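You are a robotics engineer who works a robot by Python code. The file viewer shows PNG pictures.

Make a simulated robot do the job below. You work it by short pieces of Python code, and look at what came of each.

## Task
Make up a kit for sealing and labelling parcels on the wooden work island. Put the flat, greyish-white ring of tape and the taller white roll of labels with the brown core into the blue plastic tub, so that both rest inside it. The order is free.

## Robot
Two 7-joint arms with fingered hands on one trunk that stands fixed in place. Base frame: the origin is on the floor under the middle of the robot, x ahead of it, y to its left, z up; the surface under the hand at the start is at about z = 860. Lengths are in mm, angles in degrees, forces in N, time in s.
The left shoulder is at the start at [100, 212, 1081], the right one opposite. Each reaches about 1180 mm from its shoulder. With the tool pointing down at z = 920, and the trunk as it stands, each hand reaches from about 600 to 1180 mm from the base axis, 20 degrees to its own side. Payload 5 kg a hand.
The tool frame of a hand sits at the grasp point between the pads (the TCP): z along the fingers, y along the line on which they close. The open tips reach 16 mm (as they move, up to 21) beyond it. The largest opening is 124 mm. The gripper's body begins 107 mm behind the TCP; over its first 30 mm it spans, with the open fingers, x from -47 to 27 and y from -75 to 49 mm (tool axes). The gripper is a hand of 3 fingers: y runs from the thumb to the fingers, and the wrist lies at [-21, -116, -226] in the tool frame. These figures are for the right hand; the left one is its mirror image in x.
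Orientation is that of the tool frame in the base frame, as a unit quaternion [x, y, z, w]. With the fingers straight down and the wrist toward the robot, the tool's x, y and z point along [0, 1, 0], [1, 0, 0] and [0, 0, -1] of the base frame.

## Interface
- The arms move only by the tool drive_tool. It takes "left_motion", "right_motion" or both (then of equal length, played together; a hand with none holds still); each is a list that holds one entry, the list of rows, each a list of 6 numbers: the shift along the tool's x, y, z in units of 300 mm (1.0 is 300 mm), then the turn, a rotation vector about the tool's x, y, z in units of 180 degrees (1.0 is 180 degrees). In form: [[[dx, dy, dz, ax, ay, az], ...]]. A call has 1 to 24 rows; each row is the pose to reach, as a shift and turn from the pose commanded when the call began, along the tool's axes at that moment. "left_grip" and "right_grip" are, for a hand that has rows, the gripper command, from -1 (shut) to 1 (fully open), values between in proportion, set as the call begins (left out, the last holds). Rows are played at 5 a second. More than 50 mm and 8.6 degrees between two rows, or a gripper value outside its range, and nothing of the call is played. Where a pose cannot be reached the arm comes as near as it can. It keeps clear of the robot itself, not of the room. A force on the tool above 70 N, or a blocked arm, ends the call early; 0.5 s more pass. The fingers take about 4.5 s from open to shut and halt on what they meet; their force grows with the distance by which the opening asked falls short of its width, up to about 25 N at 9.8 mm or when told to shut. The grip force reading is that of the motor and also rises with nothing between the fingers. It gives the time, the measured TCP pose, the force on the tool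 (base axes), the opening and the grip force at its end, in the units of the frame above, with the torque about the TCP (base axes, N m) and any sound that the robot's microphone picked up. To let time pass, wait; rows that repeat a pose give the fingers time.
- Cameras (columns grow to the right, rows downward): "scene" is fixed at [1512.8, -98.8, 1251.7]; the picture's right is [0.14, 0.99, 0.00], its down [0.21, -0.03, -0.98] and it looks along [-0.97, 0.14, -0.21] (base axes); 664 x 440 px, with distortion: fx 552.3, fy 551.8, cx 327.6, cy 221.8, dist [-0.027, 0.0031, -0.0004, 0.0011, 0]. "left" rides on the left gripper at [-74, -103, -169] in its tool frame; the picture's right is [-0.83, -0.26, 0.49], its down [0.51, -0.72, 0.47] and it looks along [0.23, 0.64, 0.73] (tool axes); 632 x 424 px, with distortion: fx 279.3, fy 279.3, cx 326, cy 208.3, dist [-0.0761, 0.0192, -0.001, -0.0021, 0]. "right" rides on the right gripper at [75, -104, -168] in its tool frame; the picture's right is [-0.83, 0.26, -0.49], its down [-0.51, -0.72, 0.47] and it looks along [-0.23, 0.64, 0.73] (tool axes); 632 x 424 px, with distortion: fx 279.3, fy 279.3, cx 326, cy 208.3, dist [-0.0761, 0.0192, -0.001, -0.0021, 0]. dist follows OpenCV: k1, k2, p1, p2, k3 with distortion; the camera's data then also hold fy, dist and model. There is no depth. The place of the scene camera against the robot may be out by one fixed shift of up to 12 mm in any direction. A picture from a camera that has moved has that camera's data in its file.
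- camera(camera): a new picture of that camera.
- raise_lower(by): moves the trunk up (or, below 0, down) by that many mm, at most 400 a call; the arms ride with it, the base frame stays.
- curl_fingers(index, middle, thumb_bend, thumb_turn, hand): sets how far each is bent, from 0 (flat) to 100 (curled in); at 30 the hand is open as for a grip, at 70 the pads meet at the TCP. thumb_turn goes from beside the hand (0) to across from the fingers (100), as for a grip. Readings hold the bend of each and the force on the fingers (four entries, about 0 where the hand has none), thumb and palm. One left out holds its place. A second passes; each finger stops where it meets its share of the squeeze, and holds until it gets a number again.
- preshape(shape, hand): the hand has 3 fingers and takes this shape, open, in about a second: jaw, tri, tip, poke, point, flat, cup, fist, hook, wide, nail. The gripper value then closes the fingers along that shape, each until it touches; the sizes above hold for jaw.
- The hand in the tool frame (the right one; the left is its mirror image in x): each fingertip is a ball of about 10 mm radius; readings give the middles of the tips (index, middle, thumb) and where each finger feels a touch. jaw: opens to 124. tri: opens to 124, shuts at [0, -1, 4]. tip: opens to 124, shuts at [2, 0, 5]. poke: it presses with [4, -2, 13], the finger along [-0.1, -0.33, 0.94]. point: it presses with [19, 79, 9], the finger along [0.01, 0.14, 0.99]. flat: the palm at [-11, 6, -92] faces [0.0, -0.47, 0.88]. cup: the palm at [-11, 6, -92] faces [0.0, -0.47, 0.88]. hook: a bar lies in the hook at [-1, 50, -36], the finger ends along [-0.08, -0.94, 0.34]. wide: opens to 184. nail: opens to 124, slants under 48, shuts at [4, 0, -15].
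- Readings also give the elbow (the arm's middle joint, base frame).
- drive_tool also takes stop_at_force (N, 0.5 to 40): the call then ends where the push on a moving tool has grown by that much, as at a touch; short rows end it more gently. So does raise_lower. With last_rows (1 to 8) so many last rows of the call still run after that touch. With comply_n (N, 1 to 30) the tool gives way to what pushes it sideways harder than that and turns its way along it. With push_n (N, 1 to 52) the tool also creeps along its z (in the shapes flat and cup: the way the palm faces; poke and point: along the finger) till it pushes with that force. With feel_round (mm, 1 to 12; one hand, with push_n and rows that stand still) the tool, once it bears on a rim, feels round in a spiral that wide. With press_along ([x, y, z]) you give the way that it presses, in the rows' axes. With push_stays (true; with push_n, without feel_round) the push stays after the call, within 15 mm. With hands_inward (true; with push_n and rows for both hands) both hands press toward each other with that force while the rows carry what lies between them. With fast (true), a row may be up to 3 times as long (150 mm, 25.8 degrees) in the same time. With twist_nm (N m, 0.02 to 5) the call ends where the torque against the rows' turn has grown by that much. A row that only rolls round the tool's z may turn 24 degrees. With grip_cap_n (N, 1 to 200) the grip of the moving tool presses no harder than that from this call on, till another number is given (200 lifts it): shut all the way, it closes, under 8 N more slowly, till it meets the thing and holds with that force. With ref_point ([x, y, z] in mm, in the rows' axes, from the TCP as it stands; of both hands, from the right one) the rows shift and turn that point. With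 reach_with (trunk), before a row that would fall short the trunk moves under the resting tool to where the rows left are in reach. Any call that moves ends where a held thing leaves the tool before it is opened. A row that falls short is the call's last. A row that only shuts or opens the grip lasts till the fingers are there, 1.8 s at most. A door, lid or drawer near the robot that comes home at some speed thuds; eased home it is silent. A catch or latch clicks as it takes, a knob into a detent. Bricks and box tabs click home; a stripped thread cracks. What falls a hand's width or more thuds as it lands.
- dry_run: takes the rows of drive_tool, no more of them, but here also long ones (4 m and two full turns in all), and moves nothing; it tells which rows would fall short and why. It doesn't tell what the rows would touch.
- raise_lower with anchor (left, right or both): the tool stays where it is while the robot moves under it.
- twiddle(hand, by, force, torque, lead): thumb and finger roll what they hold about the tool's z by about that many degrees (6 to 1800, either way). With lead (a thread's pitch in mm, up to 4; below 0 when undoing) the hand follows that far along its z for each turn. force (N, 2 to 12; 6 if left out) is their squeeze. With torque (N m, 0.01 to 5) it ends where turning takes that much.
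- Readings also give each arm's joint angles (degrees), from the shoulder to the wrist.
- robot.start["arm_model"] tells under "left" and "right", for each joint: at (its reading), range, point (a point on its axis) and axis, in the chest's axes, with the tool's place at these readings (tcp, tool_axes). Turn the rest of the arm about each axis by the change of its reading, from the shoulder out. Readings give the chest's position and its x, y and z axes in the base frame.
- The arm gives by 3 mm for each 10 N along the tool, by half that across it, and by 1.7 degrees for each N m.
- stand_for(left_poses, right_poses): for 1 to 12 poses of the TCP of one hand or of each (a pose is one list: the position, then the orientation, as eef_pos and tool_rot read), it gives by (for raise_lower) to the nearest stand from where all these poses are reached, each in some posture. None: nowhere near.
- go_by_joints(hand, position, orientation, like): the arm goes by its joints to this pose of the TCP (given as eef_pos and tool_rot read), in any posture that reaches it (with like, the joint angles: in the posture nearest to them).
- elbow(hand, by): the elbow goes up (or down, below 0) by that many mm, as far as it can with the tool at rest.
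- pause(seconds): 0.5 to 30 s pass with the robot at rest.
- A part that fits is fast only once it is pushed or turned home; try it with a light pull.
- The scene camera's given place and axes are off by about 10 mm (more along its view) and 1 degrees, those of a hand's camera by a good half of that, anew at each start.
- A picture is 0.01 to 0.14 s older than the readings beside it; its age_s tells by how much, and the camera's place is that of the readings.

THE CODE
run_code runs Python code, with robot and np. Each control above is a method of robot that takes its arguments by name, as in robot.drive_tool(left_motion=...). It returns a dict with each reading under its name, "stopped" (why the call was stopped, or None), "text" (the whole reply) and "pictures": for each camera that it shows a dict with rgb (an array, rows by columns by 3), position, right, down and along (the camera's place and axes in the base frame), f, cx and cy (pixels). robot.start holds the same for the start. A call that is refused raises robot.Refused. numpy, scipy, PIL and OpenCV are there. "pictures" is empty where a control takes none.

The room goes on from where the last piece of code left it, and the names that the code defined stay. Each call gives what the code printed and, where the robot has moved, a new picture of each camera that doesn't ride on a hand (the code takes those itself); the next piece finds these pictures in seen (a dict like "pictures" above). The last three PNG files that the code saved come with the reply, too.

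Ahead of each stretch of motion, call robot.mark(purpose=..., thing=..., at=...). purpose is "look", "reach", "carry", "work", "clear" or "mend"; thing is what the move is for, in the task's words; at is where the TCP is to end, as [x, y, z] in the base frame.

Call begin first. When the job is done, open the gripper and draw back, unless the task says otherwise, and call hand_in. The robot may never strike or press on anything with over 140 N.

Request:
begin()

```text
The code runs in /workdir/runs/start0.
time: 0.0
left_eef_pos: [756.7, 322.8, 1243.1]
left_tool_rot: [0.708, 0.706, 0.0, 0.001]
left_wrist_force: [0.6, -1.0, -0.6]
left_wrist_torque: [-0.02, -0.02, 0.03]
left_opening: 123.6
left_grip_force: 0.0
left_shape: jaw
left_bend: [30.0, 30.0, 30.0, 97.0]
left_finger forces: [0.0, 0.0, 0.1, 0.0, 0.1, 0.0]
left_fingertips: [[-9.1, 70.3, 4.3], [16.1, 70.7, 5.4], [0.0, -71.7, 1.9]]
left_joint angles: [126.9, 44.5, -36.8, 94.4, 64.2, -115.2, 32.0]
left_elbow: [454.8, 533.7, 1110.6]
right_eef_pos: [686.6, -312.6, 1222.6]
right_tool_rot: [0.707, 0.707, 0.0, 0.0]
right_wrist_force: [-0.4, 0.6, 0.2]
right_wrist_torque: [0.0, -0.02, 0.0]
right_opening: 123.6
right_grip_force: 0.1
right_shape: jaw
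right_bend: [30.0, 30.0, 30.0, 97.0]
right_finger forces: [0.0, 0.1, 0.0, 0.1, 0.0, 0.1]
right_fingertips: [[9.4, 70.5, 3.4], [-16.4, 72.6, 5.1], [0.6, -72.0, 2.4]]
right_joint angles: [127.3, 52.2, -39.7, 106.4, -106.3, 114.3, -138.9]
right_elbow: [410.1, -573.8, 1110.3]
trunk travel left (down, up): [-269.0, 294.0]
chest position: [84.5, 1.3, 1093.4]
chest axes: [[0.8045, 0.0003, -0.5939], [-0.0004, 1.0, 0.0], [0.5939, 0.0002, 0.8045]]
at 0 s; pictures: scene
```

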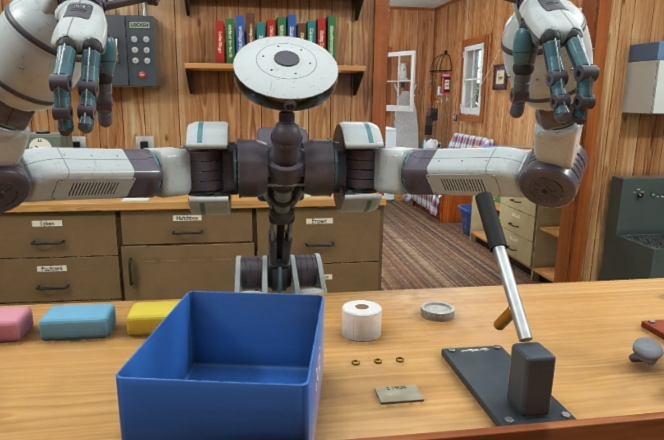

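```python
from PIL import Image
import cv2
print(robot.start.keys())
print(robot.start['arm_model'])
P={}
for c in ['scene','left','right']:
    r=robot.camera(camera=c)
    p=r['pictures'][c]; P[c]=p
    print({k:v for k,v in p.items() if k!='rgb'})
    Image.fromarray(p['rgb']).resize((p['rgb'].shape[1]*2,p['rgb'].shape[0]*2),Image.LANCZOS).save(c+'.png')
```

```text
dict_keys(['stopped', 'text', 'time', 'left_eef_pos', 'left_tool_rot', 'left_wrist_force', 'left_wrist_torque', 'left_opening', 'left_grip_force', 'left_shape', 'left_bend', 'left_finger forces', 'left_fingertips', 'left_joint angles', 'left_elbow', 'right_eef_pos', 'right_tool_rot', 'right_wrist_force', 'right_wrist_torque', 'right_opening', 'right_grip_force', 'right_shape', 'right_bend', 'right_finger forces', 'right_fingertips', 'right_joint angles', 'right_elbow', 'trunk travel left (down, up)', 'chest position', 'chest axes', 'pictures', 'arm_model'])
{'left': {'at': [126.87, 44.48, -36.75, 94.38, 64.2, -115.17, 31.98], 'range': [[-66.0, 170.0], [-23.0, 147.0], [-147.0, 147.0], [2.0, 144.0], [-164.0, 164.0], [-115.0, 115.0], [-172.0, 172.0]], 'point': [[20.0, 127.9, 0.0], [20.0, 211.7, 0.0], [101.9, 312.3, 61.4], [287.8, 531.6, 236.9], [281.2, 487.8, 375.8], [224.6, 343.9, 633.2], [277.3, 343.9, 617.5]], 'axis': [[0.0, -1.0, 0.0], [-0.6, 0.0, 0.8], [-0.5708, -0.7006, -0.4281], [0.8081, -0.5717, -0.1418], [0.1886, 0.4792, -0.8572], [-0.1507, -0.8484, -0.5074], [-0.9585, -0.0003, 0.2851]], 'slides': [False, False, False, False, False, False, False], 'tcp': [451.7, 322.6, 520.5], 'tool_axes': [[-0.0003, 1.0, -0.0002], [0.8045, 0.0004, 0.5939], [0.5939, 0.0, -0.8045]]}, 'right': {'at': [127.3, 52.18, -39.73, 106.39, -106.32, 114.31, -138.92], 'range': [[-66.0, 170.0], [-23.0, 147.0], [-147.0, 147.0], [2.0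, 144.0], [-164.0, 164.0], [-115.0, 115.0], [-172.0, 172.0]], 'point': [[20.0, -128.0, 0.0], [20.0, -211.7, 0.0], [90.0, -325.1, 53.3], [251.0, -575.6, 210.7], [239.0, -514.2, 342.4], [179.1, -334.3, 575.3], [231.8, -334.3, 559.7]], 'axis': [[0.0, -1.0, 0.0], [0.606, 0.0, -0.7955], [0.4878, -0.7899, 0.3716], [-0.8706, -0.4716, 0.1403], [-0.1995, 0.5989, 0.7756], [-0.1871, 0.7536, -0.6301], [0.9587, 0.0002, -0.2845]], 'slides': [False, False, False, False, False, False, False], 'tcp': [406.3, -312.9, 462.8], 'tool_axes': [[-0.0002, 1.0, -0.0003], [0.8041, 0.0003, 0.5945], [0.5945, -0.0001, -0.8041]]}}
{'position': array([1512.8,  -98.8, 1251.7]), 'right': array([0.1393, 0.9902, 0.    ]), 'down': array([ 0.2112, -0.0297, -0.977 ]), 'along': array([-0.9675,  0.1361, -0.2132]), 'f': 552.3, 'cx': 327.6, 'cy': 221.8, 'fy': 551.8, 'dist': array([-0.027 ,  0.0031, -0.0004,  0.0011,  0.    ]), 'model': 'radial', 'age_s': 0.104}
{'position': array([ 653.5,  248.7, 1411.1]), 'right': array([-0.2591, -0.8303, -0.4934]), 'down': array([-0.7221,  0.5058, -0.472 ]), 'along': array([ 0.6414,  0.2339, -0.7306]), 'f': 279.3, 'cx': 326.0, 'cy': 208.3, 'fy': 279.3, 'dist': array([-0.0761,  0.0192, -0.001 , -0.0021,  0.    ]), 'model': 'radial', 'age_s': 0.045}
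{'position': array([ 582.7, -238.7, 1391.9]), 'right': array([ 0.2614, -0.8295,  0.4935]), 'down': array([-0.7206, -0.508 , -0.4719]), 'along': array([ 0.6422, -0.2322, -0.7305]), 'f': 279.3, 'cx': 326.0, 'cy': 208.3, 'fy': 279.3, 'dist': array([-0.0761,  0.0192, -0.001 , -0.0021,  0.    ]), 'model': 'radial', 'age_s': 0.033}
at 0 s; pictures: scene.png, left.png, right.png
```

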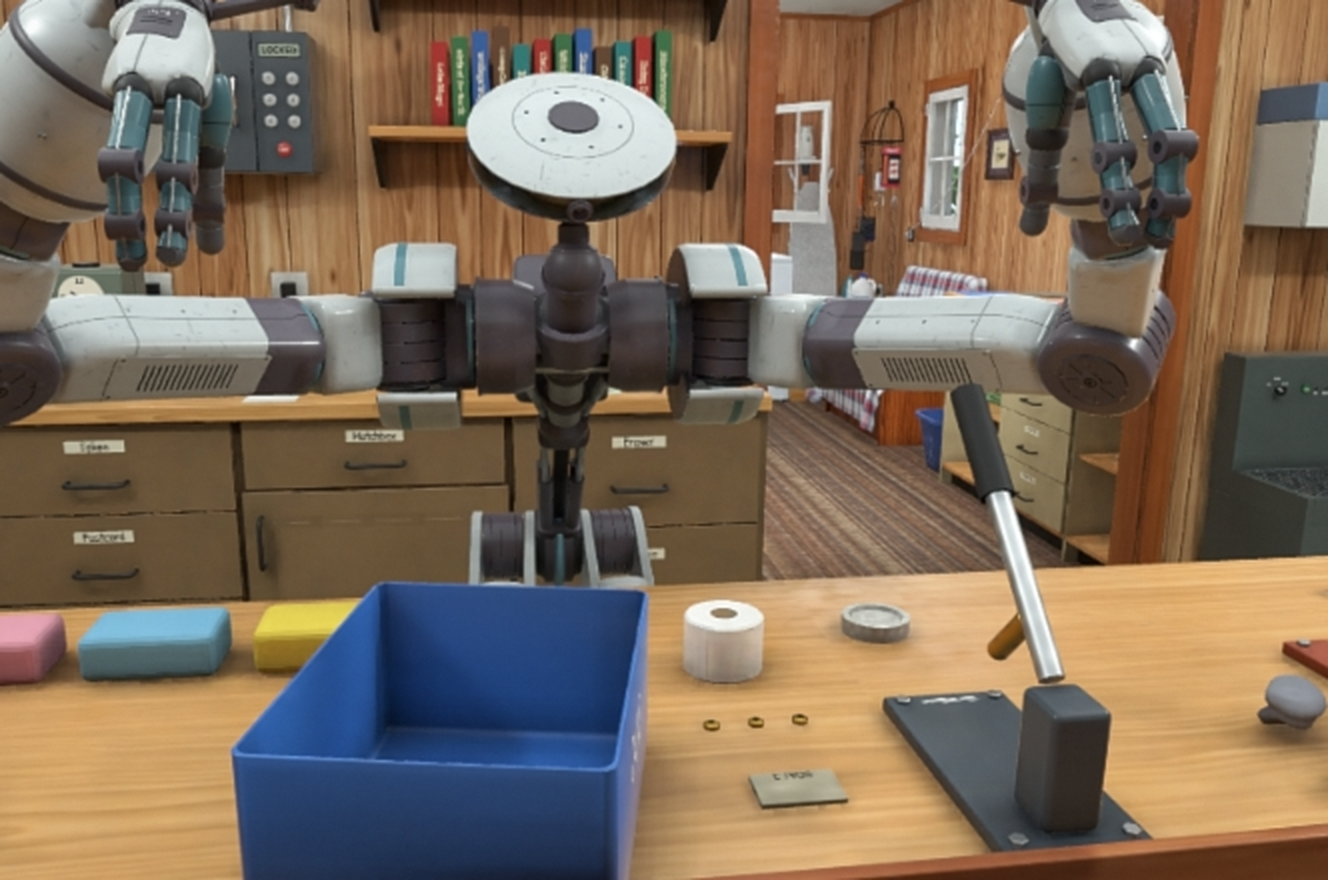

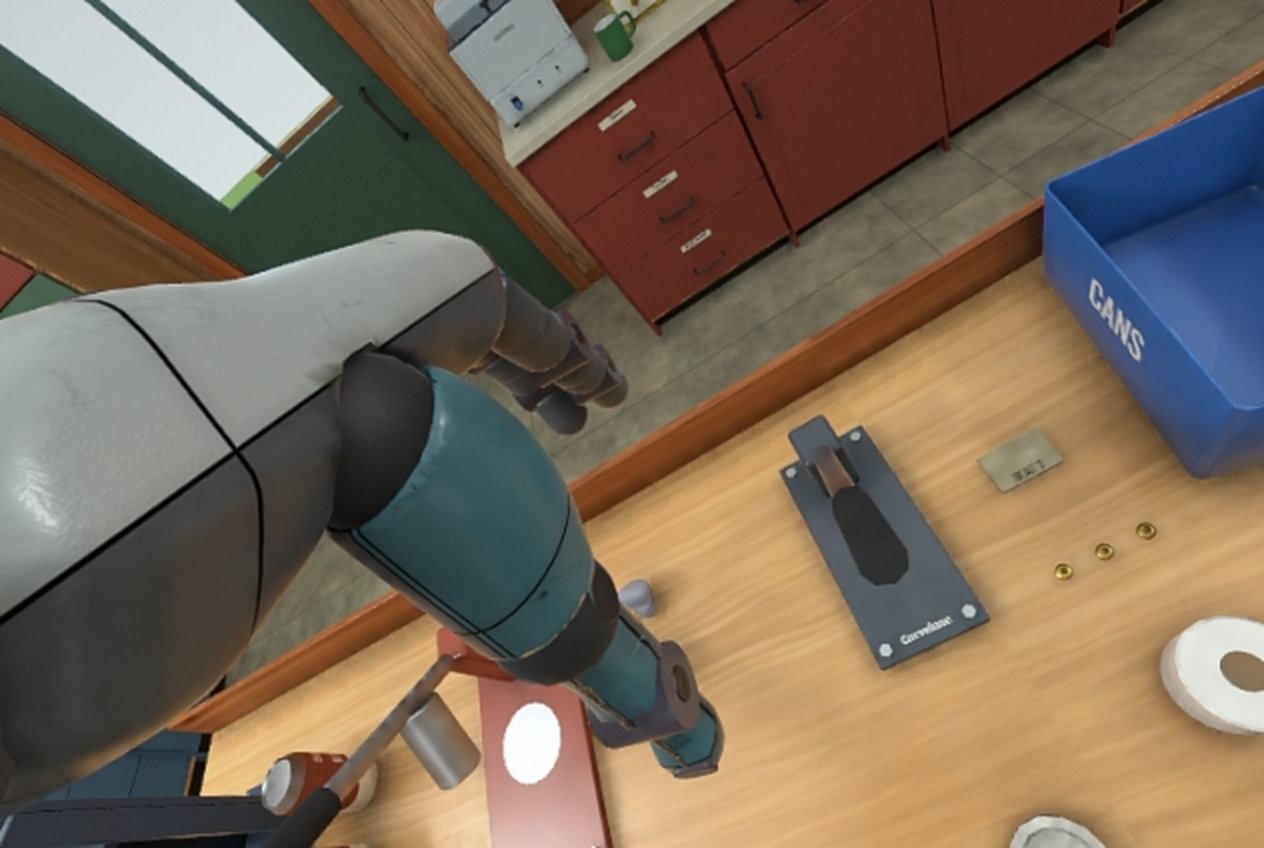

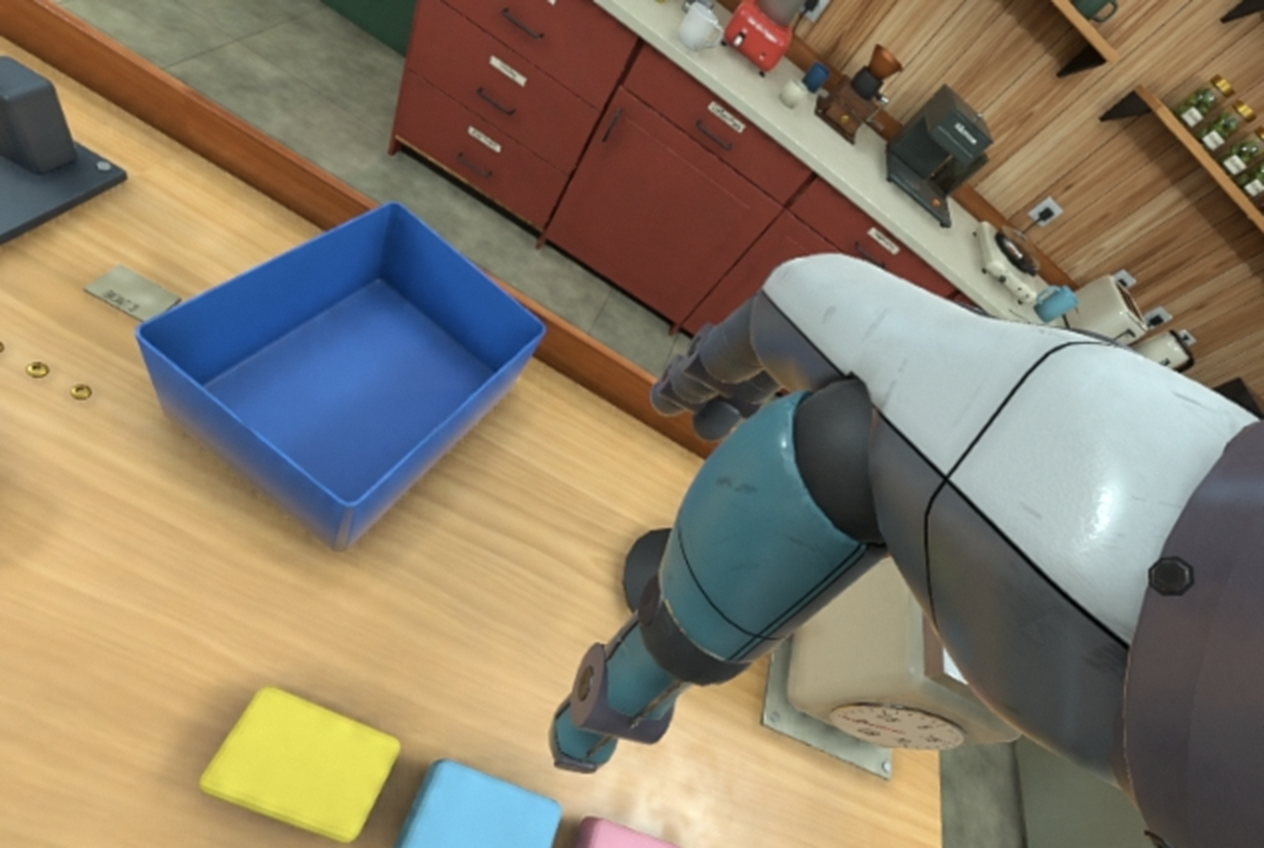

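```python
from scipy.spatial.transform import Rotation as Rot
def ray(p,u,v):
    K=np.array([[p['f'],0,p['cx']],[0,p.get('fy',p['f']),p['cy']],[0,0,1.]])
    n=cv2.undistortPoints(np.array([[[u,v]]],float),K,np.array(p['dist'],float))[0,0]
    d=np.array(p['right'])*n[0]+np.array(p['down'])*n[1]+np.array(p['along'])
    return np.array(p['position'],float),d/np.linalg.norm(d)
def onz(p,u,v,z):
    o,d=ray(p,u,v); return o+d*(z-o[2])/d[2]
def proj(p,X):
    X=np.atleast_2d(np.array(X,float))-p['position']
    C=np.stack([X@p['right'],X@p['down'],X@p['along']],1)
    K=np.array([[p['f'],0,p['cx']],[0,p.get('fy',p['f']),p['cy']],[0,0,1.]])
    return cv2.projectPoints(C,np.zeros(3),np.zeros(3),K,np.array(p['dist'],float))[0][:,0]
def tri(obs):
    A=np.zeros((3,3));b=np.zeros(3);rs=[]
    for p,u,v in obs:
        o,d=ray(p,u,v);M=np.eye(3)-np.outer(d,d);A+=M;b+=M@o;rs.append((o,M))
    X=np.linalg.solve(A,b)
    return X.round(1),[round(float(np.linalg.norm(M@(X-o))),1) for o,M in rs]
def crop(p,u0,v0,u1,v1,s,name):
    im=Image.fromarray(p['rgb']).crop((u0,v0,u1,v1)).resize(((u1-u0)*s,(v1-v0)*s),Image.BICUBIC); im.save(name)
crop(P['scene'],330,285,470,355,9,'a.png')
crop(P['left'],490,295,632,424,8,'b.png')
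S,L,R=P['scene'],P['left'],P['right']
h=lambda a:(a-0.5)/2
def T(*o): return tri([(p,h(u),h(v)) for p,u,v in o])
print('roll top',T((S,724,613),(L,1245,671)))
print('eyelets',T((S,711,724),(L,1146,531),(R,80,392)),T((S,756,721),(L,1104,551),(R,37,370)),T((S,800,719),(L,1063,572)))
print('tub far-left',T((S,611,769),(L,1047,187),(R,394,203)))
print('tub near-left',T((S,647,592),(L,1234,408),(R,137,329)))
print('tub near-right',T((S,380,583),(R,347,507)))
print('tub far-right',T((S,234,752),(R,545,327)))
print('ring',onz(S,h(875),h(616),875),onz(S,h(875),h(642),860))
```

```text
roll top (array([646.7,  87.5, 910. ]), [6.3, 6.3])
eyelets (array([751.8,  57. , 861.3]), [6.6, 7.4, 1.9]) (array([751.9,  91.8, 861.2]), [6.4, 7.7, 2.2]) (array([752.6, 127.5, 862. ]), [7.2, 7.2])
tub far-left (array([1017.1,  -46.6,  976.4]), [5.1, 6.4, 5.0])
tub near-left (array([772.4,   3.4, 977.2]), [5.3, 6.6, 3.4])
tub near-right (array([ 726.3, -187.4,  981. ]), [4.5, 4.5])
tub far-right (array([ 974.7, -236.7,  978.5]), [3.7, 3.7])
ring [578.44714337 239.40925882 875.        ] [603.99720489 231.3131872  860.        ]
at 0 s; pictures: a.png, b.png
```

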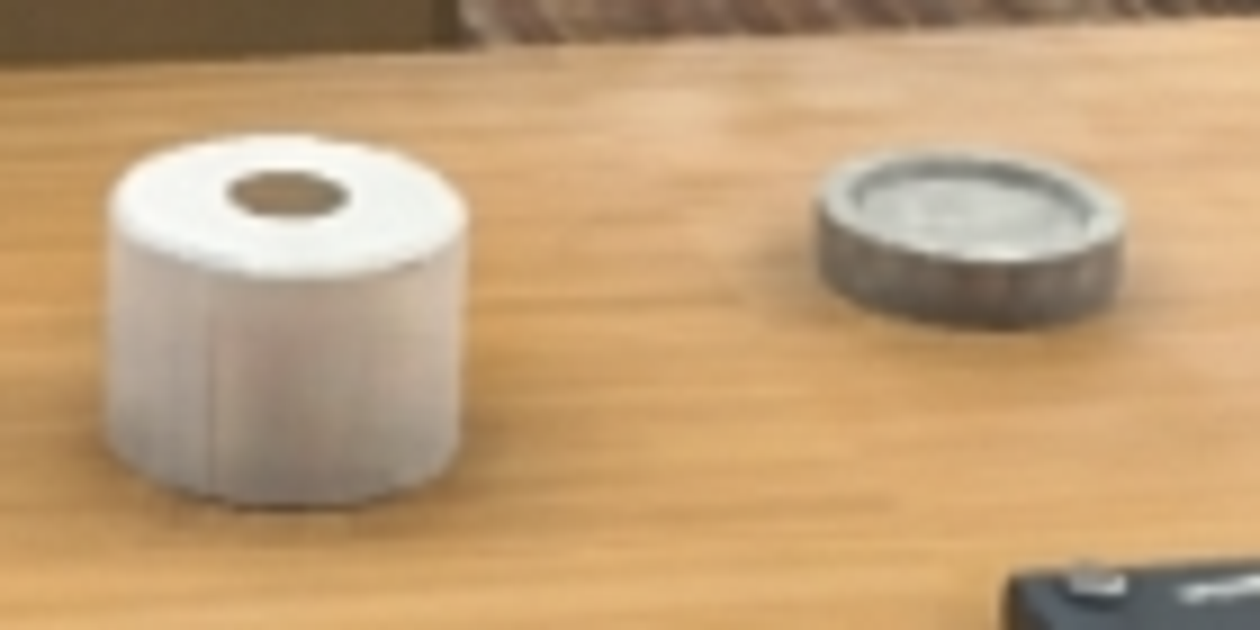

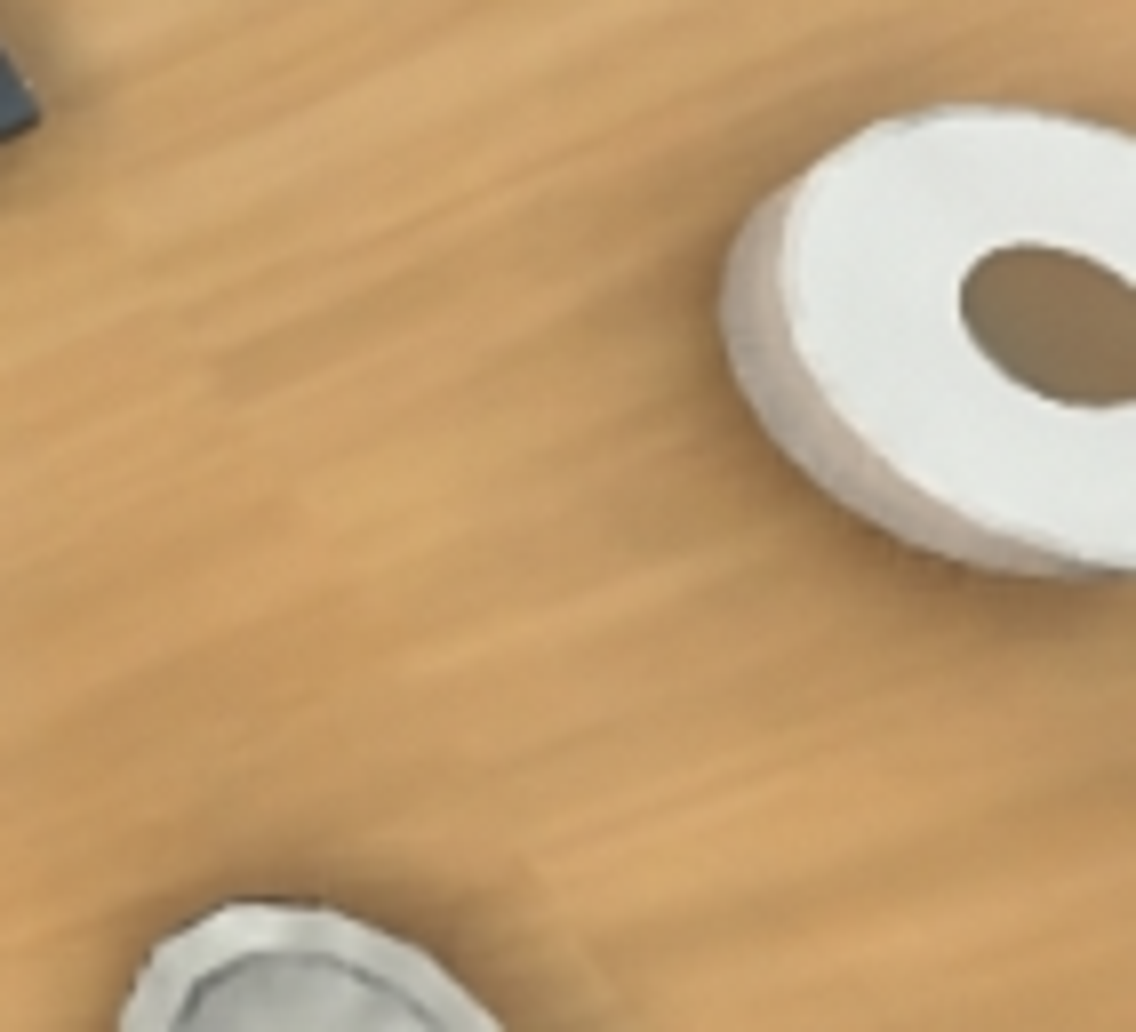

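```python
from scipy.optimize import least_squares
print('lever top',T((S,968,386),(L,885,562)))
obs={'roll':[(0,724,613),(1,1247,671)],
'e1':[(0,711,724),(1,1146,531),(2,80,392)],'e2':[(0,756,721),(1,1104,551),(2,37,370)],'e3':[(0,800,719),(1,1063,572)],
'tfl':[(0,611,769),(1,1047,187),(2,394,203)],'tnl':[(0,647,592),(1,1234,408),(2,137,329)],'tnr':[(0,380,583),(2,347,507)],'tfr':[(0,234,752),(2,545,327)],
'b1':[(0,903,699),(1,968,611)],'b2':[(0,994,693),(1,885,650)],'b3':[(0,1018,838),(1,856,436),(2,104,166)],'b4':[(0,1131,828),(1,791,472)],
'c1':[(0,749,775),(1,1063,460)],'c2':[(0,831,769),(1,1003,492),(2,84,288)],'c3':[(0,848,799),(1,977,461),(2,121,265)],'c4':[(0,761,806),(1,1036,428)],
}
st=robot.start
def tool(r,hand='left'):
    return np.array(r[hand+'_eef_pos'],float),Rot.from_quat(r[hand+'_tool_rot'])
known=[]
for hand,px in [('left',[(1124,228),(1158,230),(1034,218)]),('right',[(172,248),(132,252),(210,238)])]:
    p0,R0=tool(st,hand)
    for t,q in zip(st[hand+'_fingertips'],px):
        X=p0+R0.apply(t); print(hand,X.round(),(proj(S,X)*2+.5).round(),q, (proj(P[hand],X)*2+.5).round()); known.append((X,q))
def adj(p,x):
    q=dict(p);r=Rot.from_rotvec(np.radians(x[3:6]))
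    q['position']=p['position']+x[:3]
    for k in['right','down','along']:q[k]=r.apply(p[k])
    return q
cams=[S,L,R];names=list(obs)
X0=np.array([tri([(cams[c],h(u),h(v)) for c,u,v in obs[n]])[0] for n in names])
def res(x):
    cs=[adj(cams[i],x[6*i:6*i+6]) for i in range(3)];X=x[18:].reshape(-1,3);o=[]
    for n,Xi in zip(names,X):
        for c,u,v in obs[n]: o+=list((proj(cs[c],Xi)[0]-[h(u),h(v)])/0.7)
    for Xk,q in known:o+=list((proj(cs[0],Xk)[0]-[h(q[0]),h(q[1])])/2.)
    for i,s in enumerate([1,.5,.5]):o+=list(x[6*i:6*i+3]/(8*s))+list(x[6*i+3:6*i+6]/(.7*s))
    return np.array(o)
sol=least_squares(res,np.r_[np.zeros(18),X0.ravel()])
print(sol.cost,sol.x[:18].reshape(3,6).round(2))
for n,X in zip(names,sol.x[18:].reshape(-1,3)):print(n,X.round(1))
S2,L2,R2=[adj(cams[i],sol.x[6*i:6*i+6]) for i in range(3)]
for z in(870,875): print('ring',onz(S2,330+970/9-.5,285+205/9-.5,z), onz(L2,490+270/8-.5,295+903/8-.5,z))
q0=[0.7071,0.7071,0,0]
print(robot.stand_for(left_poses=[[590,235,882]+q0,[647,88,890]+q0,[850,-80,885]+q0,[890,-155,895]+q0,[590,235,1030]+q0,[870,-117,1040]+q0]))
```

```text
lever top (array([ 744.4,  248.4, 1119.7]), [4.8, 4.8])
left [ 827.  313. 1239.] [[1132.  224.]] (1124, 228) [[622. 392.]]
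left [ 827.  339. 1238.] [[1167.  226.]] (1158, 230) [[579. 421.]]
left [ 685.  323. 1241.] [[1043.  218.]] (1034, 218) [[699. 737.]]
right [ 757. -303. 1219.] [[181. 256.]] (172, 248) [[683. 392.]]
right [ 759. -329. 1218.] [[138. 259.]] (132, 252) [[727. 419.]]
right [ 615. -312. 1220.] [[220. 246.]] (210, 238) [[600. 735.]]
8.33420079494431 [[ 0.72  0.52  3.7   0.59 -0.5  -0.32]
 [-1.02 -2.47 -4.28 -0.15  0.09 -0.15]
 [ 0.74 -2.7   6.48  0.24  0.01  0.09]]
roll [646.1  90.4 908.8]
e1 [752.4  60.6 860.8]
e2 [752.7  95.4 861. ]
e3 [752.3 130.7 860.4]
tfl [1017.2  -45.   976.9]
tnl [773.    6.7 977. ]
tnr [ 730.1 -183.1  976.8]
tfr [ 980.5 -233.3  978.1]
b1 [754.4 212.7 873.4]
b2 [754.2 288.4 873.8]
b3 [950.1 212.6 874.5]
b4 [949.5 288.3 874.5]
c1 [833.5  71.6 862.1]
c2 [833.4 129.9 862.5]
c3 [871.5 130.3 861.3]
c4 [871.8  70.5 861. ]
ring [572.10086715 253.61876887 870.        ] [612.05526272 241.33134705 870.        ]
ring [584.31446551 249.05331314 875.        ] [612.43182767 241.37694535 875.        ]
{'stopped': None, 'text': 'by: 0.0', 'by': 0.0, 'pictures': {}}
at 0 s; pictures: scene
```

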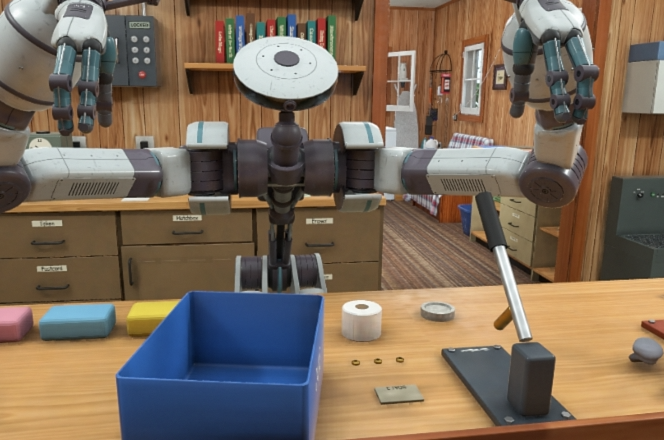

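```python
from scipy.spatial.transform import Slerp
last=robot.start
Rdown=Rot.from_matrix(np.array([[0,1,0],[1,0,0],[0,0,-1.]]).T)
def ori(yaw): return Rot.from_euler('z',yaw,degrees=True)*Rdown
def bez(pts,n=400):
    pts=np.array(pts,float);t=np.linspace(0,1,n)[:,None]
    from math import comb
    k=len(pts)-1
    return sum(comb(k,i)*(1-t)**(k-i)*t**i*pts[i] for i in range(k+1))
def sample(curve,n,Ra,Rb,ease=True):
    s=np.r_[0,np.cumsum(np.linalg.norm(np.diff(curve,axis=0),axis=1))]
    w=np.ones(n)
    if ease and n>=5: w[0]=w[-1]=.4;w[1]=w[-2]=.8
    f=np.cumsum(w)/w.sum()
    sl=Slerp([0,1],Rot.concatenate([Ra,Rb]))
    return [(np.array([np.interp(a*s[-1],s,curve[:,k]) for k in range(3)]),sl(min(a,1.))) for a in f]
def rows(poses,hand='left'):
    p0,R0=tool(last,hand)
    return [[list(map(float,np.r_[R0.inv().apply(p-p0)/300,(R0.inv()*r).as_rotvec()/np.pi])) for p,r in poses]]
def show(r,hand='left'):
    print('stopped',r['stopped'],'t',r['time'])
    for k in r:
        if k.startswith(hand) or 'sound' in k or k=='chest position': print(' ',k,r[k])
def go(poses,hand='left',grip=None,**kw):
    global last
    a={hand+'_motion':rows(poses,hand)}
    if grip is not None:a[hand+'_grip']=grip
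    last=robot.drive_tool(**a,**kw);show(last,hand);return last
def g(mm): return mm/62-1
lever=np.linspace([744,250,1120],[900,250,970],30)
def clear_hand(poses):
    out=[]
    for p,r in poses:
        q=r.inv().apply(lever-p)
        d=np.linalg.norm(np.maximum(0,np.maximum(np.array([-35,-85,-200])-q,q-np.array([47,91,21]))),axis=1).min()-15
        dc=np.linalg.norm(q-[-74,-103,-169],axis=1).min()-45
        out.append(round(min(d,dc)))
    return out
p0,R0=tool(last)
YAW=-11.5
path=sample(bez([p0,[640,330,1190],[582,270,1130],[582,245,990]]),11,R0,ori(YAW))
print([p.round().tolist() for p,r in path]);print(clear_hand(path))
print(robot.dry_run(left_motion=rows(path+[(np.array(a,float),ori(YAW)) for a in[[582,245,882],[582,235,1000],[640,60,1040],[850,-80,1030],[850,-80,886]]]))['text'])
print('red base',onz(S2,h(1285),h(645),872),onz(L2,h(585),h(715),872),onz(L2,h(480),h(690),872),onz(L2,h(605),h(846),872))
for z in (950,1000,1050,1100): print(z,onz(L2,h(455),h(660),z).round(),onz(L2,h(290),h(840),z).round())
```

```text
[[744.0, 323.0, 1237.0], [718.0, 323.0, 1224.0], [687.0, 319.0, 1205.0], [658.0, 311.0, 1184.0], [634.0, 300.0, 1159.0], [614.0, 288.0, 1131.0], [599.0, 276.0, 1100.0], [589.0, 264.0, 1067.0], [584.0, 254.0, 1033.0], [582.0, 248.0, 1004.0], [582.0, 245.0, 990.0]]
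[88, 76, 56, 32, 15, 28, 41, 49, 52, 52, 52]
every row is in reach
left fingertips at the last pose, as now bent (base frame): [[918.0, -102.0, 881.0], [923.0, -78.0, 880.0], [780.0, -65.0, 883.0]]
red base [692.30738492 592.59151372 872.        ] [813.10966566 596.54416428 872.        ] [890.4834828  736.65044186 872.        ] [694.82545173 601.3759402  872.        ]
950 [900. 697. 950.] [793. 959. 950.]
1000 [ 873.  648. 1000.] [ 778.  881. 1000.]
1050 [ 846.  599. 1050.] [ 763.  803. 1050.]
1100 [ 819.  549. 1100.] [ 747.  725. 1100.]
at 0 s; pictures: scene
```

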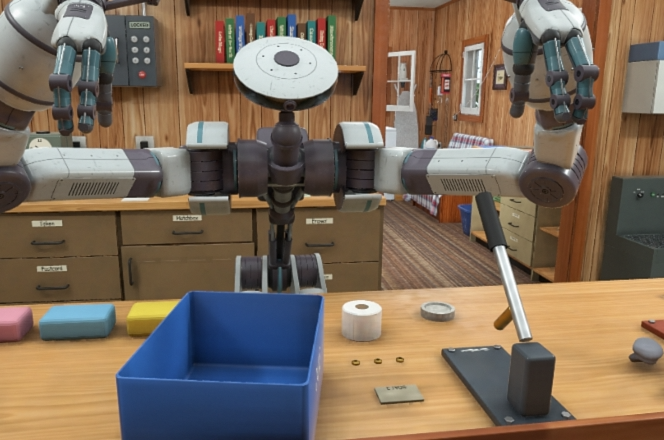

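```python
path=sample(bez([p0,[600,335,1205],[578,275,1175],[582,245,975]]),12,R0,ori(YAW))
print(clear_hand(path))
d=robot.dry_run(left_motion=rows(path))['text'];print(d)
def snap(c,name=None,s=2):
    p=robot.camera(camera=c)['pictures'][c]
    Image.fromarray(p['rgb']).resize((p['rgb'].shape[1]*s,p['rgb'].shape[0]*s),Image.LANCZOS).save((name or c)+'.png');return p
if 'every row is in reach' in d and min(clear_hand(path))>=30:
    robot.mark(purpose='reach',thing='flat greyish-white ring of tape',at=[582,245,882])
    go(path,grip=g(92))
    L3=snap('left');S3=snap('scene')
```

```text
[91, 84, 72, 55, 43, 42, 50, 54, 55, 54, 53, 52]
every row is in reach
left fingertips at the last pose, as now bent (base frame): [[650.0, 222.0, 971.0], [654.0, 246.0, 970.0], [511.0, 259.0, 973.0]]
stopped None t 2.9
  left_eef_pos [581.5, 246.4, 975.5]
  left_tool_rot [0.771, 0.637, -0.001, -0.004]
  left_wrist_force [-0.3, 0.4, 0.6]
  left_wrist_torque [0.0, -0.01, -0.02]
  left_opening 93.4
  left_grip_force 0.1
  left_shape jaw
  left_bend [40.0, 41.0, 40.0, 99.0]
  left_finger forces [0.0, 0.0, 0.1, 0.0, 0.0, 0.0]
  left_fingertips [[-7.9, 55.5, 4.8], [14.8, 55.1, 4.8], [0.2, -57.2, 4.6]]
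  left_joint angles [111.5, 71.8, -53.7, 137.9, 73.9, -86.1, 51.9]
  left_elbow [279.6, 657.4, 1055.5]
  left joints allow a turn about the tool's z of [220.0, -110.0]
  chest position [83.3, -1.1, 1093.2]
at 3 s; pictures: scene, left.png, scene.png
```

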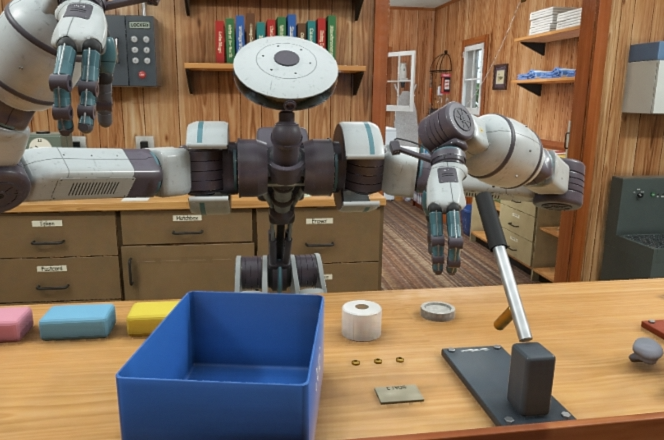

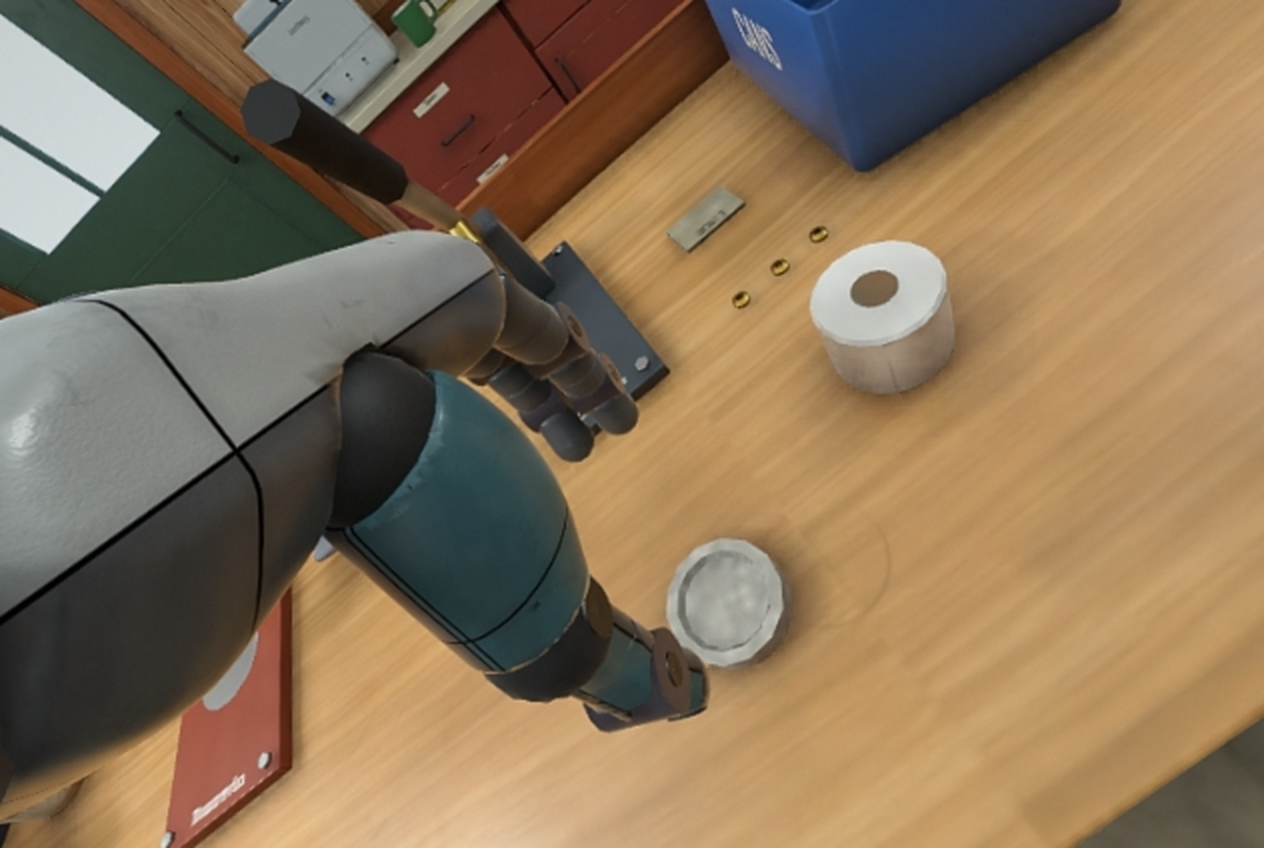

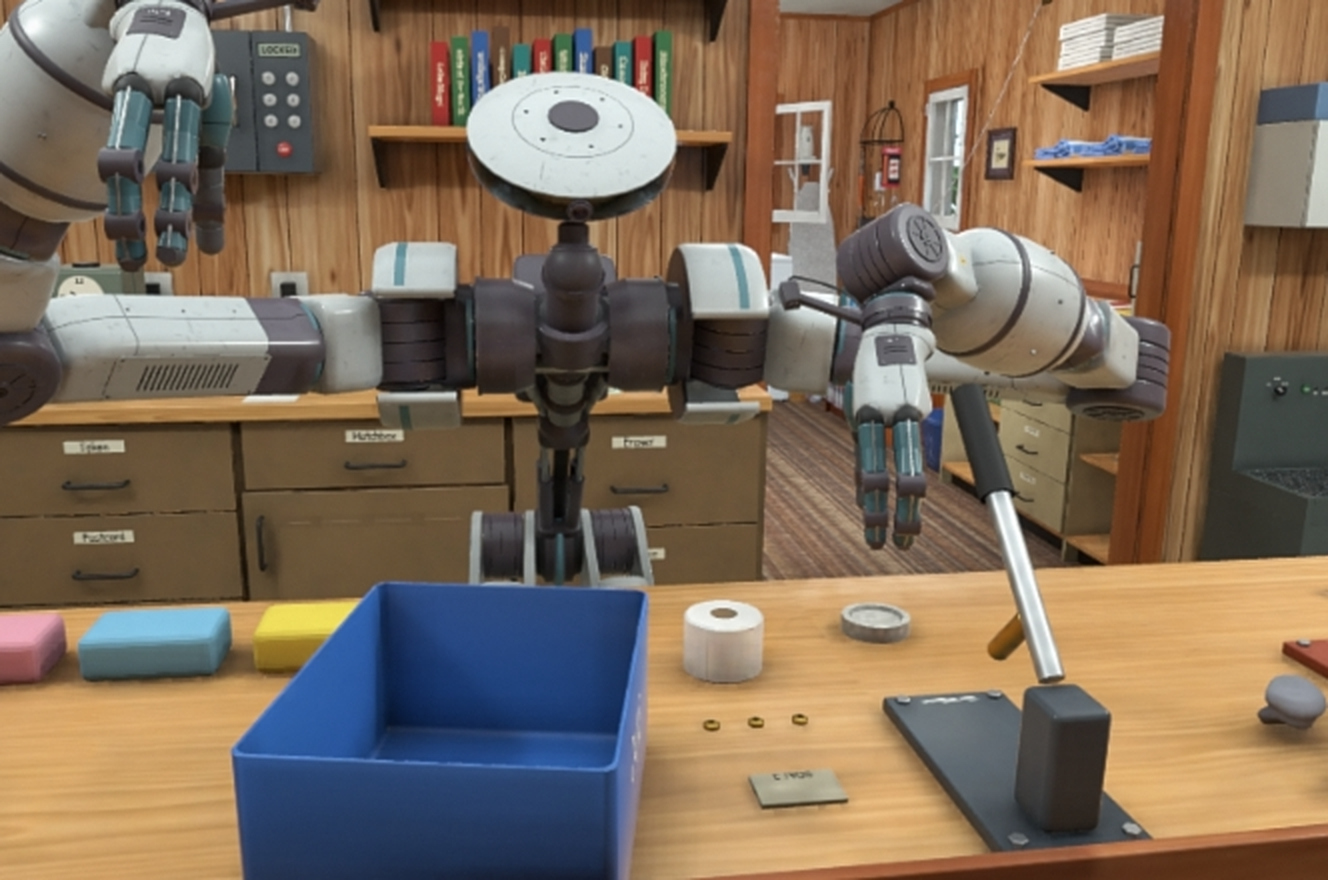

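```python
st3=last
obs['roll'].append((3,874,288));obs['e1'].append((3,819,234));obs['e2'].append((3,780,267));obs['e3'].append((3,741,299))
obs['b1'].append((3,642,363));obs['c1'].append((3,746,204));obs['c2'].append((3,688,251));obs['c3'].append((3,666,232));obs['c4'].append((3,722,186))
obs['ring']=[(0,875.6,615.6),(3,725,602)];obs['lever']=[(0,966,389),(1,885,561),(3,270,112)]
names=list(obs);cams=[S,L,R,L3]
tools=[None,tool(st,'left'),tool(st,'right'),tool(st3,'left')];grp=[0,1,2,1]
def adjt(p,x,t):
    if t is None:return adj(p,x)
    return adj(p,np.r_[t[1].apply(x[:3]),t[1].apply(x[3:])])
kn=[(0,X,q,2.) for X,q in known]
p3,R3=tool(st3);tips=[p3+R3.apply(t) for t in st3['left_fingertips']]
kn+=[(0,tips[0],(876,538),1.5),(0,tips[1],(904,537),1.5),(3,tips[0],(616,413),3.),(3,tips[1],(572,440),3.)]
print(proj(L3,tips)*2+.5,proj(S2,tips)*2+.5)
X0=np.array([tri([(cams[c],h(u),h(v)) for c,u,v in obs[n]])[0] for n in names])
def res(x):
    cs=[adjt(cams[i],x[6*grp[i]:6*grp[i]+6],tools[i]) for i in range(len(cams))];X=x[18:].reshape(-1,3);o=[]
    for n,Xi in zip(names,X):
        for c,u,v in obs[n]: o+=list((proj(cs[c],Xi)[0]-[h(u),h(v)])/0.7)
    for c,Xk,q,s in kn:o+=list((proj(cs[c],Xk)[0]-[h(q[0]),h(q[1])])/s)
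    for i,s in enumerate([1,.5,.5]):o+=list(x[6*i:6*i+3]/(8*s))+list(x[6*i+3:6*i+6]/(.7*s))
    return np.array(o)
sol=least_squares(res,np.r_[np.zeros(18),X0.ravel()])
print(sol.cost,sol.x[:18].reshape(3,6).round(2))
W=dict(zip(names,sol.x[18:].reshape(-1,3)))
for n in W:print(n,W[n].round(1))
xl=sol.x[6:12];L3a=adjt(L3,xl,tools[3]);S2=adj(S,sol.x[:6])
def circ(p,pts,z):
    Q=np.array([onz(p,h(u),h(v),z)[:2] for u,v in pts])
    s=least_squares(lambda c:np.linalg.norm(Q-c[:2],axis=1)-c[2],np.r_[Q.mean(0),30]);return s.x.round(1),s.fun.round(1)
print(circ(L3a,[(722,538),(697,547),(677,570),(667,597),(672,628),(725,667),(752,660),(773,637),(784,605),(779,573),(750,543)],W['ring'][2]))
print(circ(L3a,[(810,305),(822,275),(855,249),(895,240),(932,252),(947,280),(935,313),(900,338),(860,346),(825,334)],W['roll'][2]))
def overlay(p,cyls,box,s,name):
    u0,v0,u1,v1=box
    im=cv2.resize(p['rgb'][v0:v1,u0:u1],None,fx=s,fy=s,interpolation=cv2.INTER_CUBIC)
    a=np.linspace(0,2*np.pi,40)
    for x,y,r,z in cyls:
        for u,v in proj(p,np.c_[x+r*np.cos(a),y+r*np.sin(a),z+0*a]):
            cv2.circle(im,(int((u+.5-u0)*s),int((v+.5-v0)*s)),1,(255,0,0),-1)
    Image.fromarray(im).save(name)
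cy=[(*W['ring'][:2],31,W['ring'][2]),(*W['ring'][:2],31,860),(*W['roll'][:2],34,W['roll'][2]),(*W['roll'][:2],34,860)]
overlay(L3a,cy,(310,100,500,350),4,'a.png');overlay(S2,cy,(330,285,470,355),8,'b.png')
```

```text
[[624.43572054 423.02059824]
 [582.83189306 449.50662686]
 [685.54407882 695.66845673]] [[877.53893647 534.20266582]
 [903.78841786 534.58352004]
 [868.42360653 498.51965557]]
13.88697276905012 [[ 0.72  2.16  1.48  0.63 -0.31 -0.23]
 [-1.76 -3.74  3.1   0.07 -0.12  0.  ]
 [-2.56 -0.44 -6.89  0.05  0.27 -0.16]]
roll [644.2  91.4 909.9]
e1 [750.5  61.2 861.1]
e2 [750.7  96.3 861.1]
e3 [750.5 131.5 861.1]
tfl [1016.4  -43.9  976.4]
tnl [771.3   7.4 977.1]
tnr [ 728.7 -182.5  976.9]
tfr [ 979.7 -232.3  977.5]
b1 [752.4 213.5 873.9]
b2 [751.6 289.6 874. ]
b3 [948.3 213.8 874.3]
b4 [947.4 289.7 874.2]
c1 [831.   72.5 861.4]
c2 [831.5 131.  862.3]
c3 [870.1 131.3 861.7]
c4 [870.2  71.3 861.1]
ring [578.3 251.3 873.6]
lever [ 742.5  250.8 1116.3]
(array([580. , 251.5,  32.3]), array([ 0.2,  0.6, -0.1,  0.3, -0.9,  0.1,  0.7, -0.1, -0.1, -0.3, -0.4]))
(array([642.7,  92.4,  33.5]), array([ 0.2, -0.3, -0. ,  0.2, -0.1, -0. ,  0.1, -0.2,  0.1, -0.1]))
at 3 s; pictures: a.png, b.png
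```

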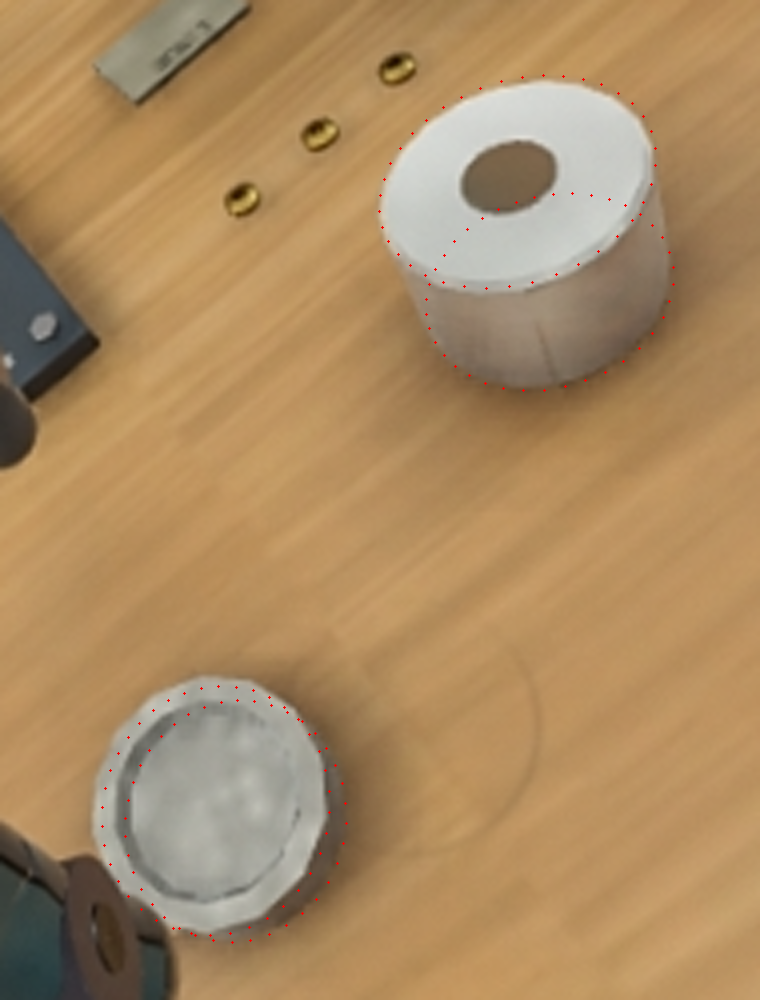

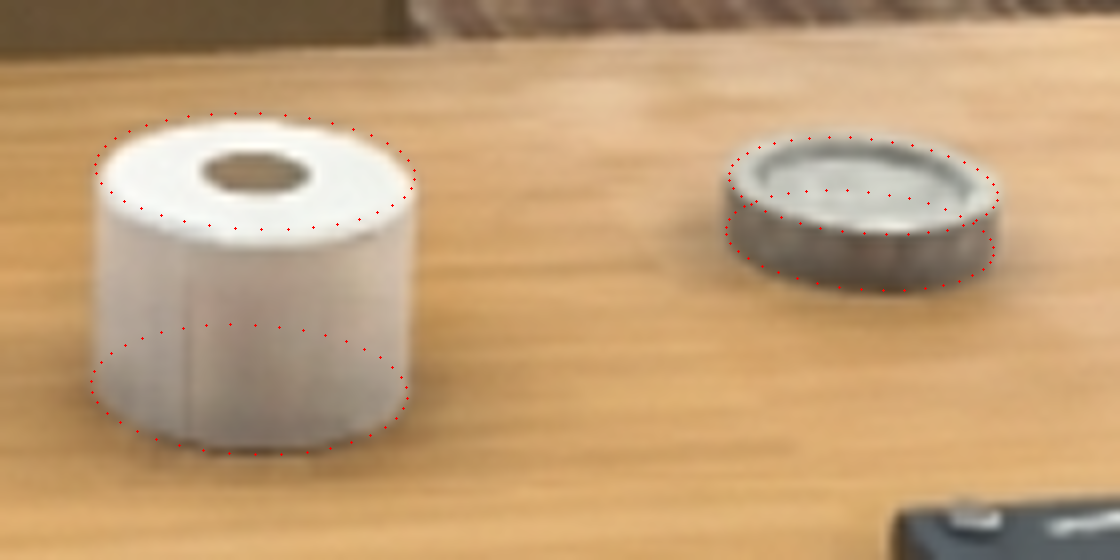

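```python
O=ori(YAW)
def line(b,n,Rb=None,ease=True):
    p,r=tool(last);return sample(bez([p,b]),n,r,O if Rb is None else Rb,ease)
robot.mark(purpose='reach',thing='flat greyish-white ring of tape',at=[580,250,875])
p,r=tool(last)
go(sample(bez([p,[579.7,249.8,930],[579.7,249.8,884]]),5,r,O))
if last['stopped'] is None and abs(last['left_wrist_force'][2])<3:
    go(line([579.7,249.8,873],4),stop_at_force=2.5)
L4=snap('left')
print(last['text'])
```

```text
stopped None t 4.3
  left_eef_pos [582.1, 247.2, 884.1]
  left_tool_rot [0.777, 0.63, -0.001, 0.002]
  left_wrist_force [-0.2, -0.2, -0.4]
  left_wrist_torque [0.01, 0.0, 0.01]
  left_opening 93.4
  left_grip_force 0.1
  left_shape jaw
  left_bend [40.0, 41.0, 40.0, 99.0]
  left_finger forces [0.0, 0.0, 0.0, 0.0, 0.0, 0.0]
  left_fingertips [[-7.9, 55.5, 4.8], [14.8, 55.1, 4.8], [0.2, -57.2, 4.6]]
  left_joint angles [102.6, 75.4, -59.4, 140.2, 63.1, -75.9, 52.8]
  left_elbow [243.0, 665.4, 1036.8]
  left joints allow a turn about the tool's z of [230.0, -110.0]
  chest position [83.2, -1.1, 1093.1]
stopped stopped in row 4 (left hand): the force on the tool changed by as much as was asked; the commanded pose now lies on the row's line, as far along as the tool got t 5.8
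  left_eef_pos [579.7, 250.7, 876.4]
  left_tool_rot [0.775, 0.632, 0.003, -0.001]
  left_wrist_force [0.5, 0.2, 0.4]
  left_wrist_torque [0.01, -0.03, -0.01]
  left_opening 93.5
  left_grip_force 0.0
  left_shape jaw
  left_bend [40.0, 40.0, 40.0, 99.0]
  left_finger forces [0.0, 0.6, 0.1, 0.0, 0.0, 0.0]
  left_fingertips [[-7.9, 55.5, 4.8], [16.4, 55.5, 4.9], [0.2, -57.2, 4.6]]
  left_touch [None, [9.6, 55.8, 15.7], None]
  left_joint angles [101.7, 75.8, -59.8, 140.7, 61.5, -75.7, 53.4]
  left_elbow [241.5, 669.0, 1035.4]
  left joints allow a turn about the tool's z of [230.0, -110.0]
  chest position [83.1, -1.3, 1093.1]
time: 5.8
left_eef_pos: [579.7, 250.7, 876.4]
left_tool_rot: [0.775, 0.632, 0.003, -0.001]
left_wrist_force: [0.5, 0.2, 0.4]
left_wrist_torque: [0.01, -0.03, -0.01]
left_opening: 93.5
left_grip_force: 0.0
left_shape: jaw
left_bend: [40.0, 40.0, 40.0, 99.0]
left_finger forces: [0.0, 0.6, 0.1, 0.0, 0.0, 0.0]
left_fingertips: [[-7.9, 55.5, 4.8], [16.4, 55.5, 4.9], [0.2, -57.2, 4.6]]
left_touch: [-, [9.6, 55.8, 15.7], -]
left_joint angles: [101.7, 75.8, -59.8, 140.7, 61.5, -75.7, 53.4]
left_elbow: [241.5, 669.0, 1035.4]
right_eef_pos: [686.4, -312.9, 1222.7]
right_tool_rot: [0.707, 0.707, 0.0, 0.0]
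right_wrist_force: [0.2, 0.7, -0.2]
right_wrist_torque: [-0.01, 0.02, 0.0]
right_opening: 123.6
right_grip_force: 0.0
right_shape: jaw
right_bend: [30.0, 30.0, 30.0, 97.0]
right_finger forces: [0.0, 0.0, 0.1, 0.1, 0.0, 0.0]
right_fingertips: [[9.4, 70.5, 3.4], [-16.4, 72.6, 5.1], [0.6, -72.0, 2.4]]
right_joint angles: [127.2, 52.2, -39.7, 106.4, -106.3, 114.3, -138.9]
right_elbow: [409.7, -577.9, 1114.0]
left joints allow a turn about the tool's z of: [230.0, -110.0]
trunk travel left (down, up): [-270.0, 294.0]
chest position: [83.1, -1.3, 1093.1]
chest axes: [[0.8048, 0.0, -0.5935], [0.0, 1.0, 0.0001], [0.5935, -0.0001, 0.8048]]
stopped in row 4 (left hand): the force on the tool changed by as much as was asked; the commanded pose now lies on the row's line, as far along as the tool got
at 6 s; pictures: scene, left.png
```

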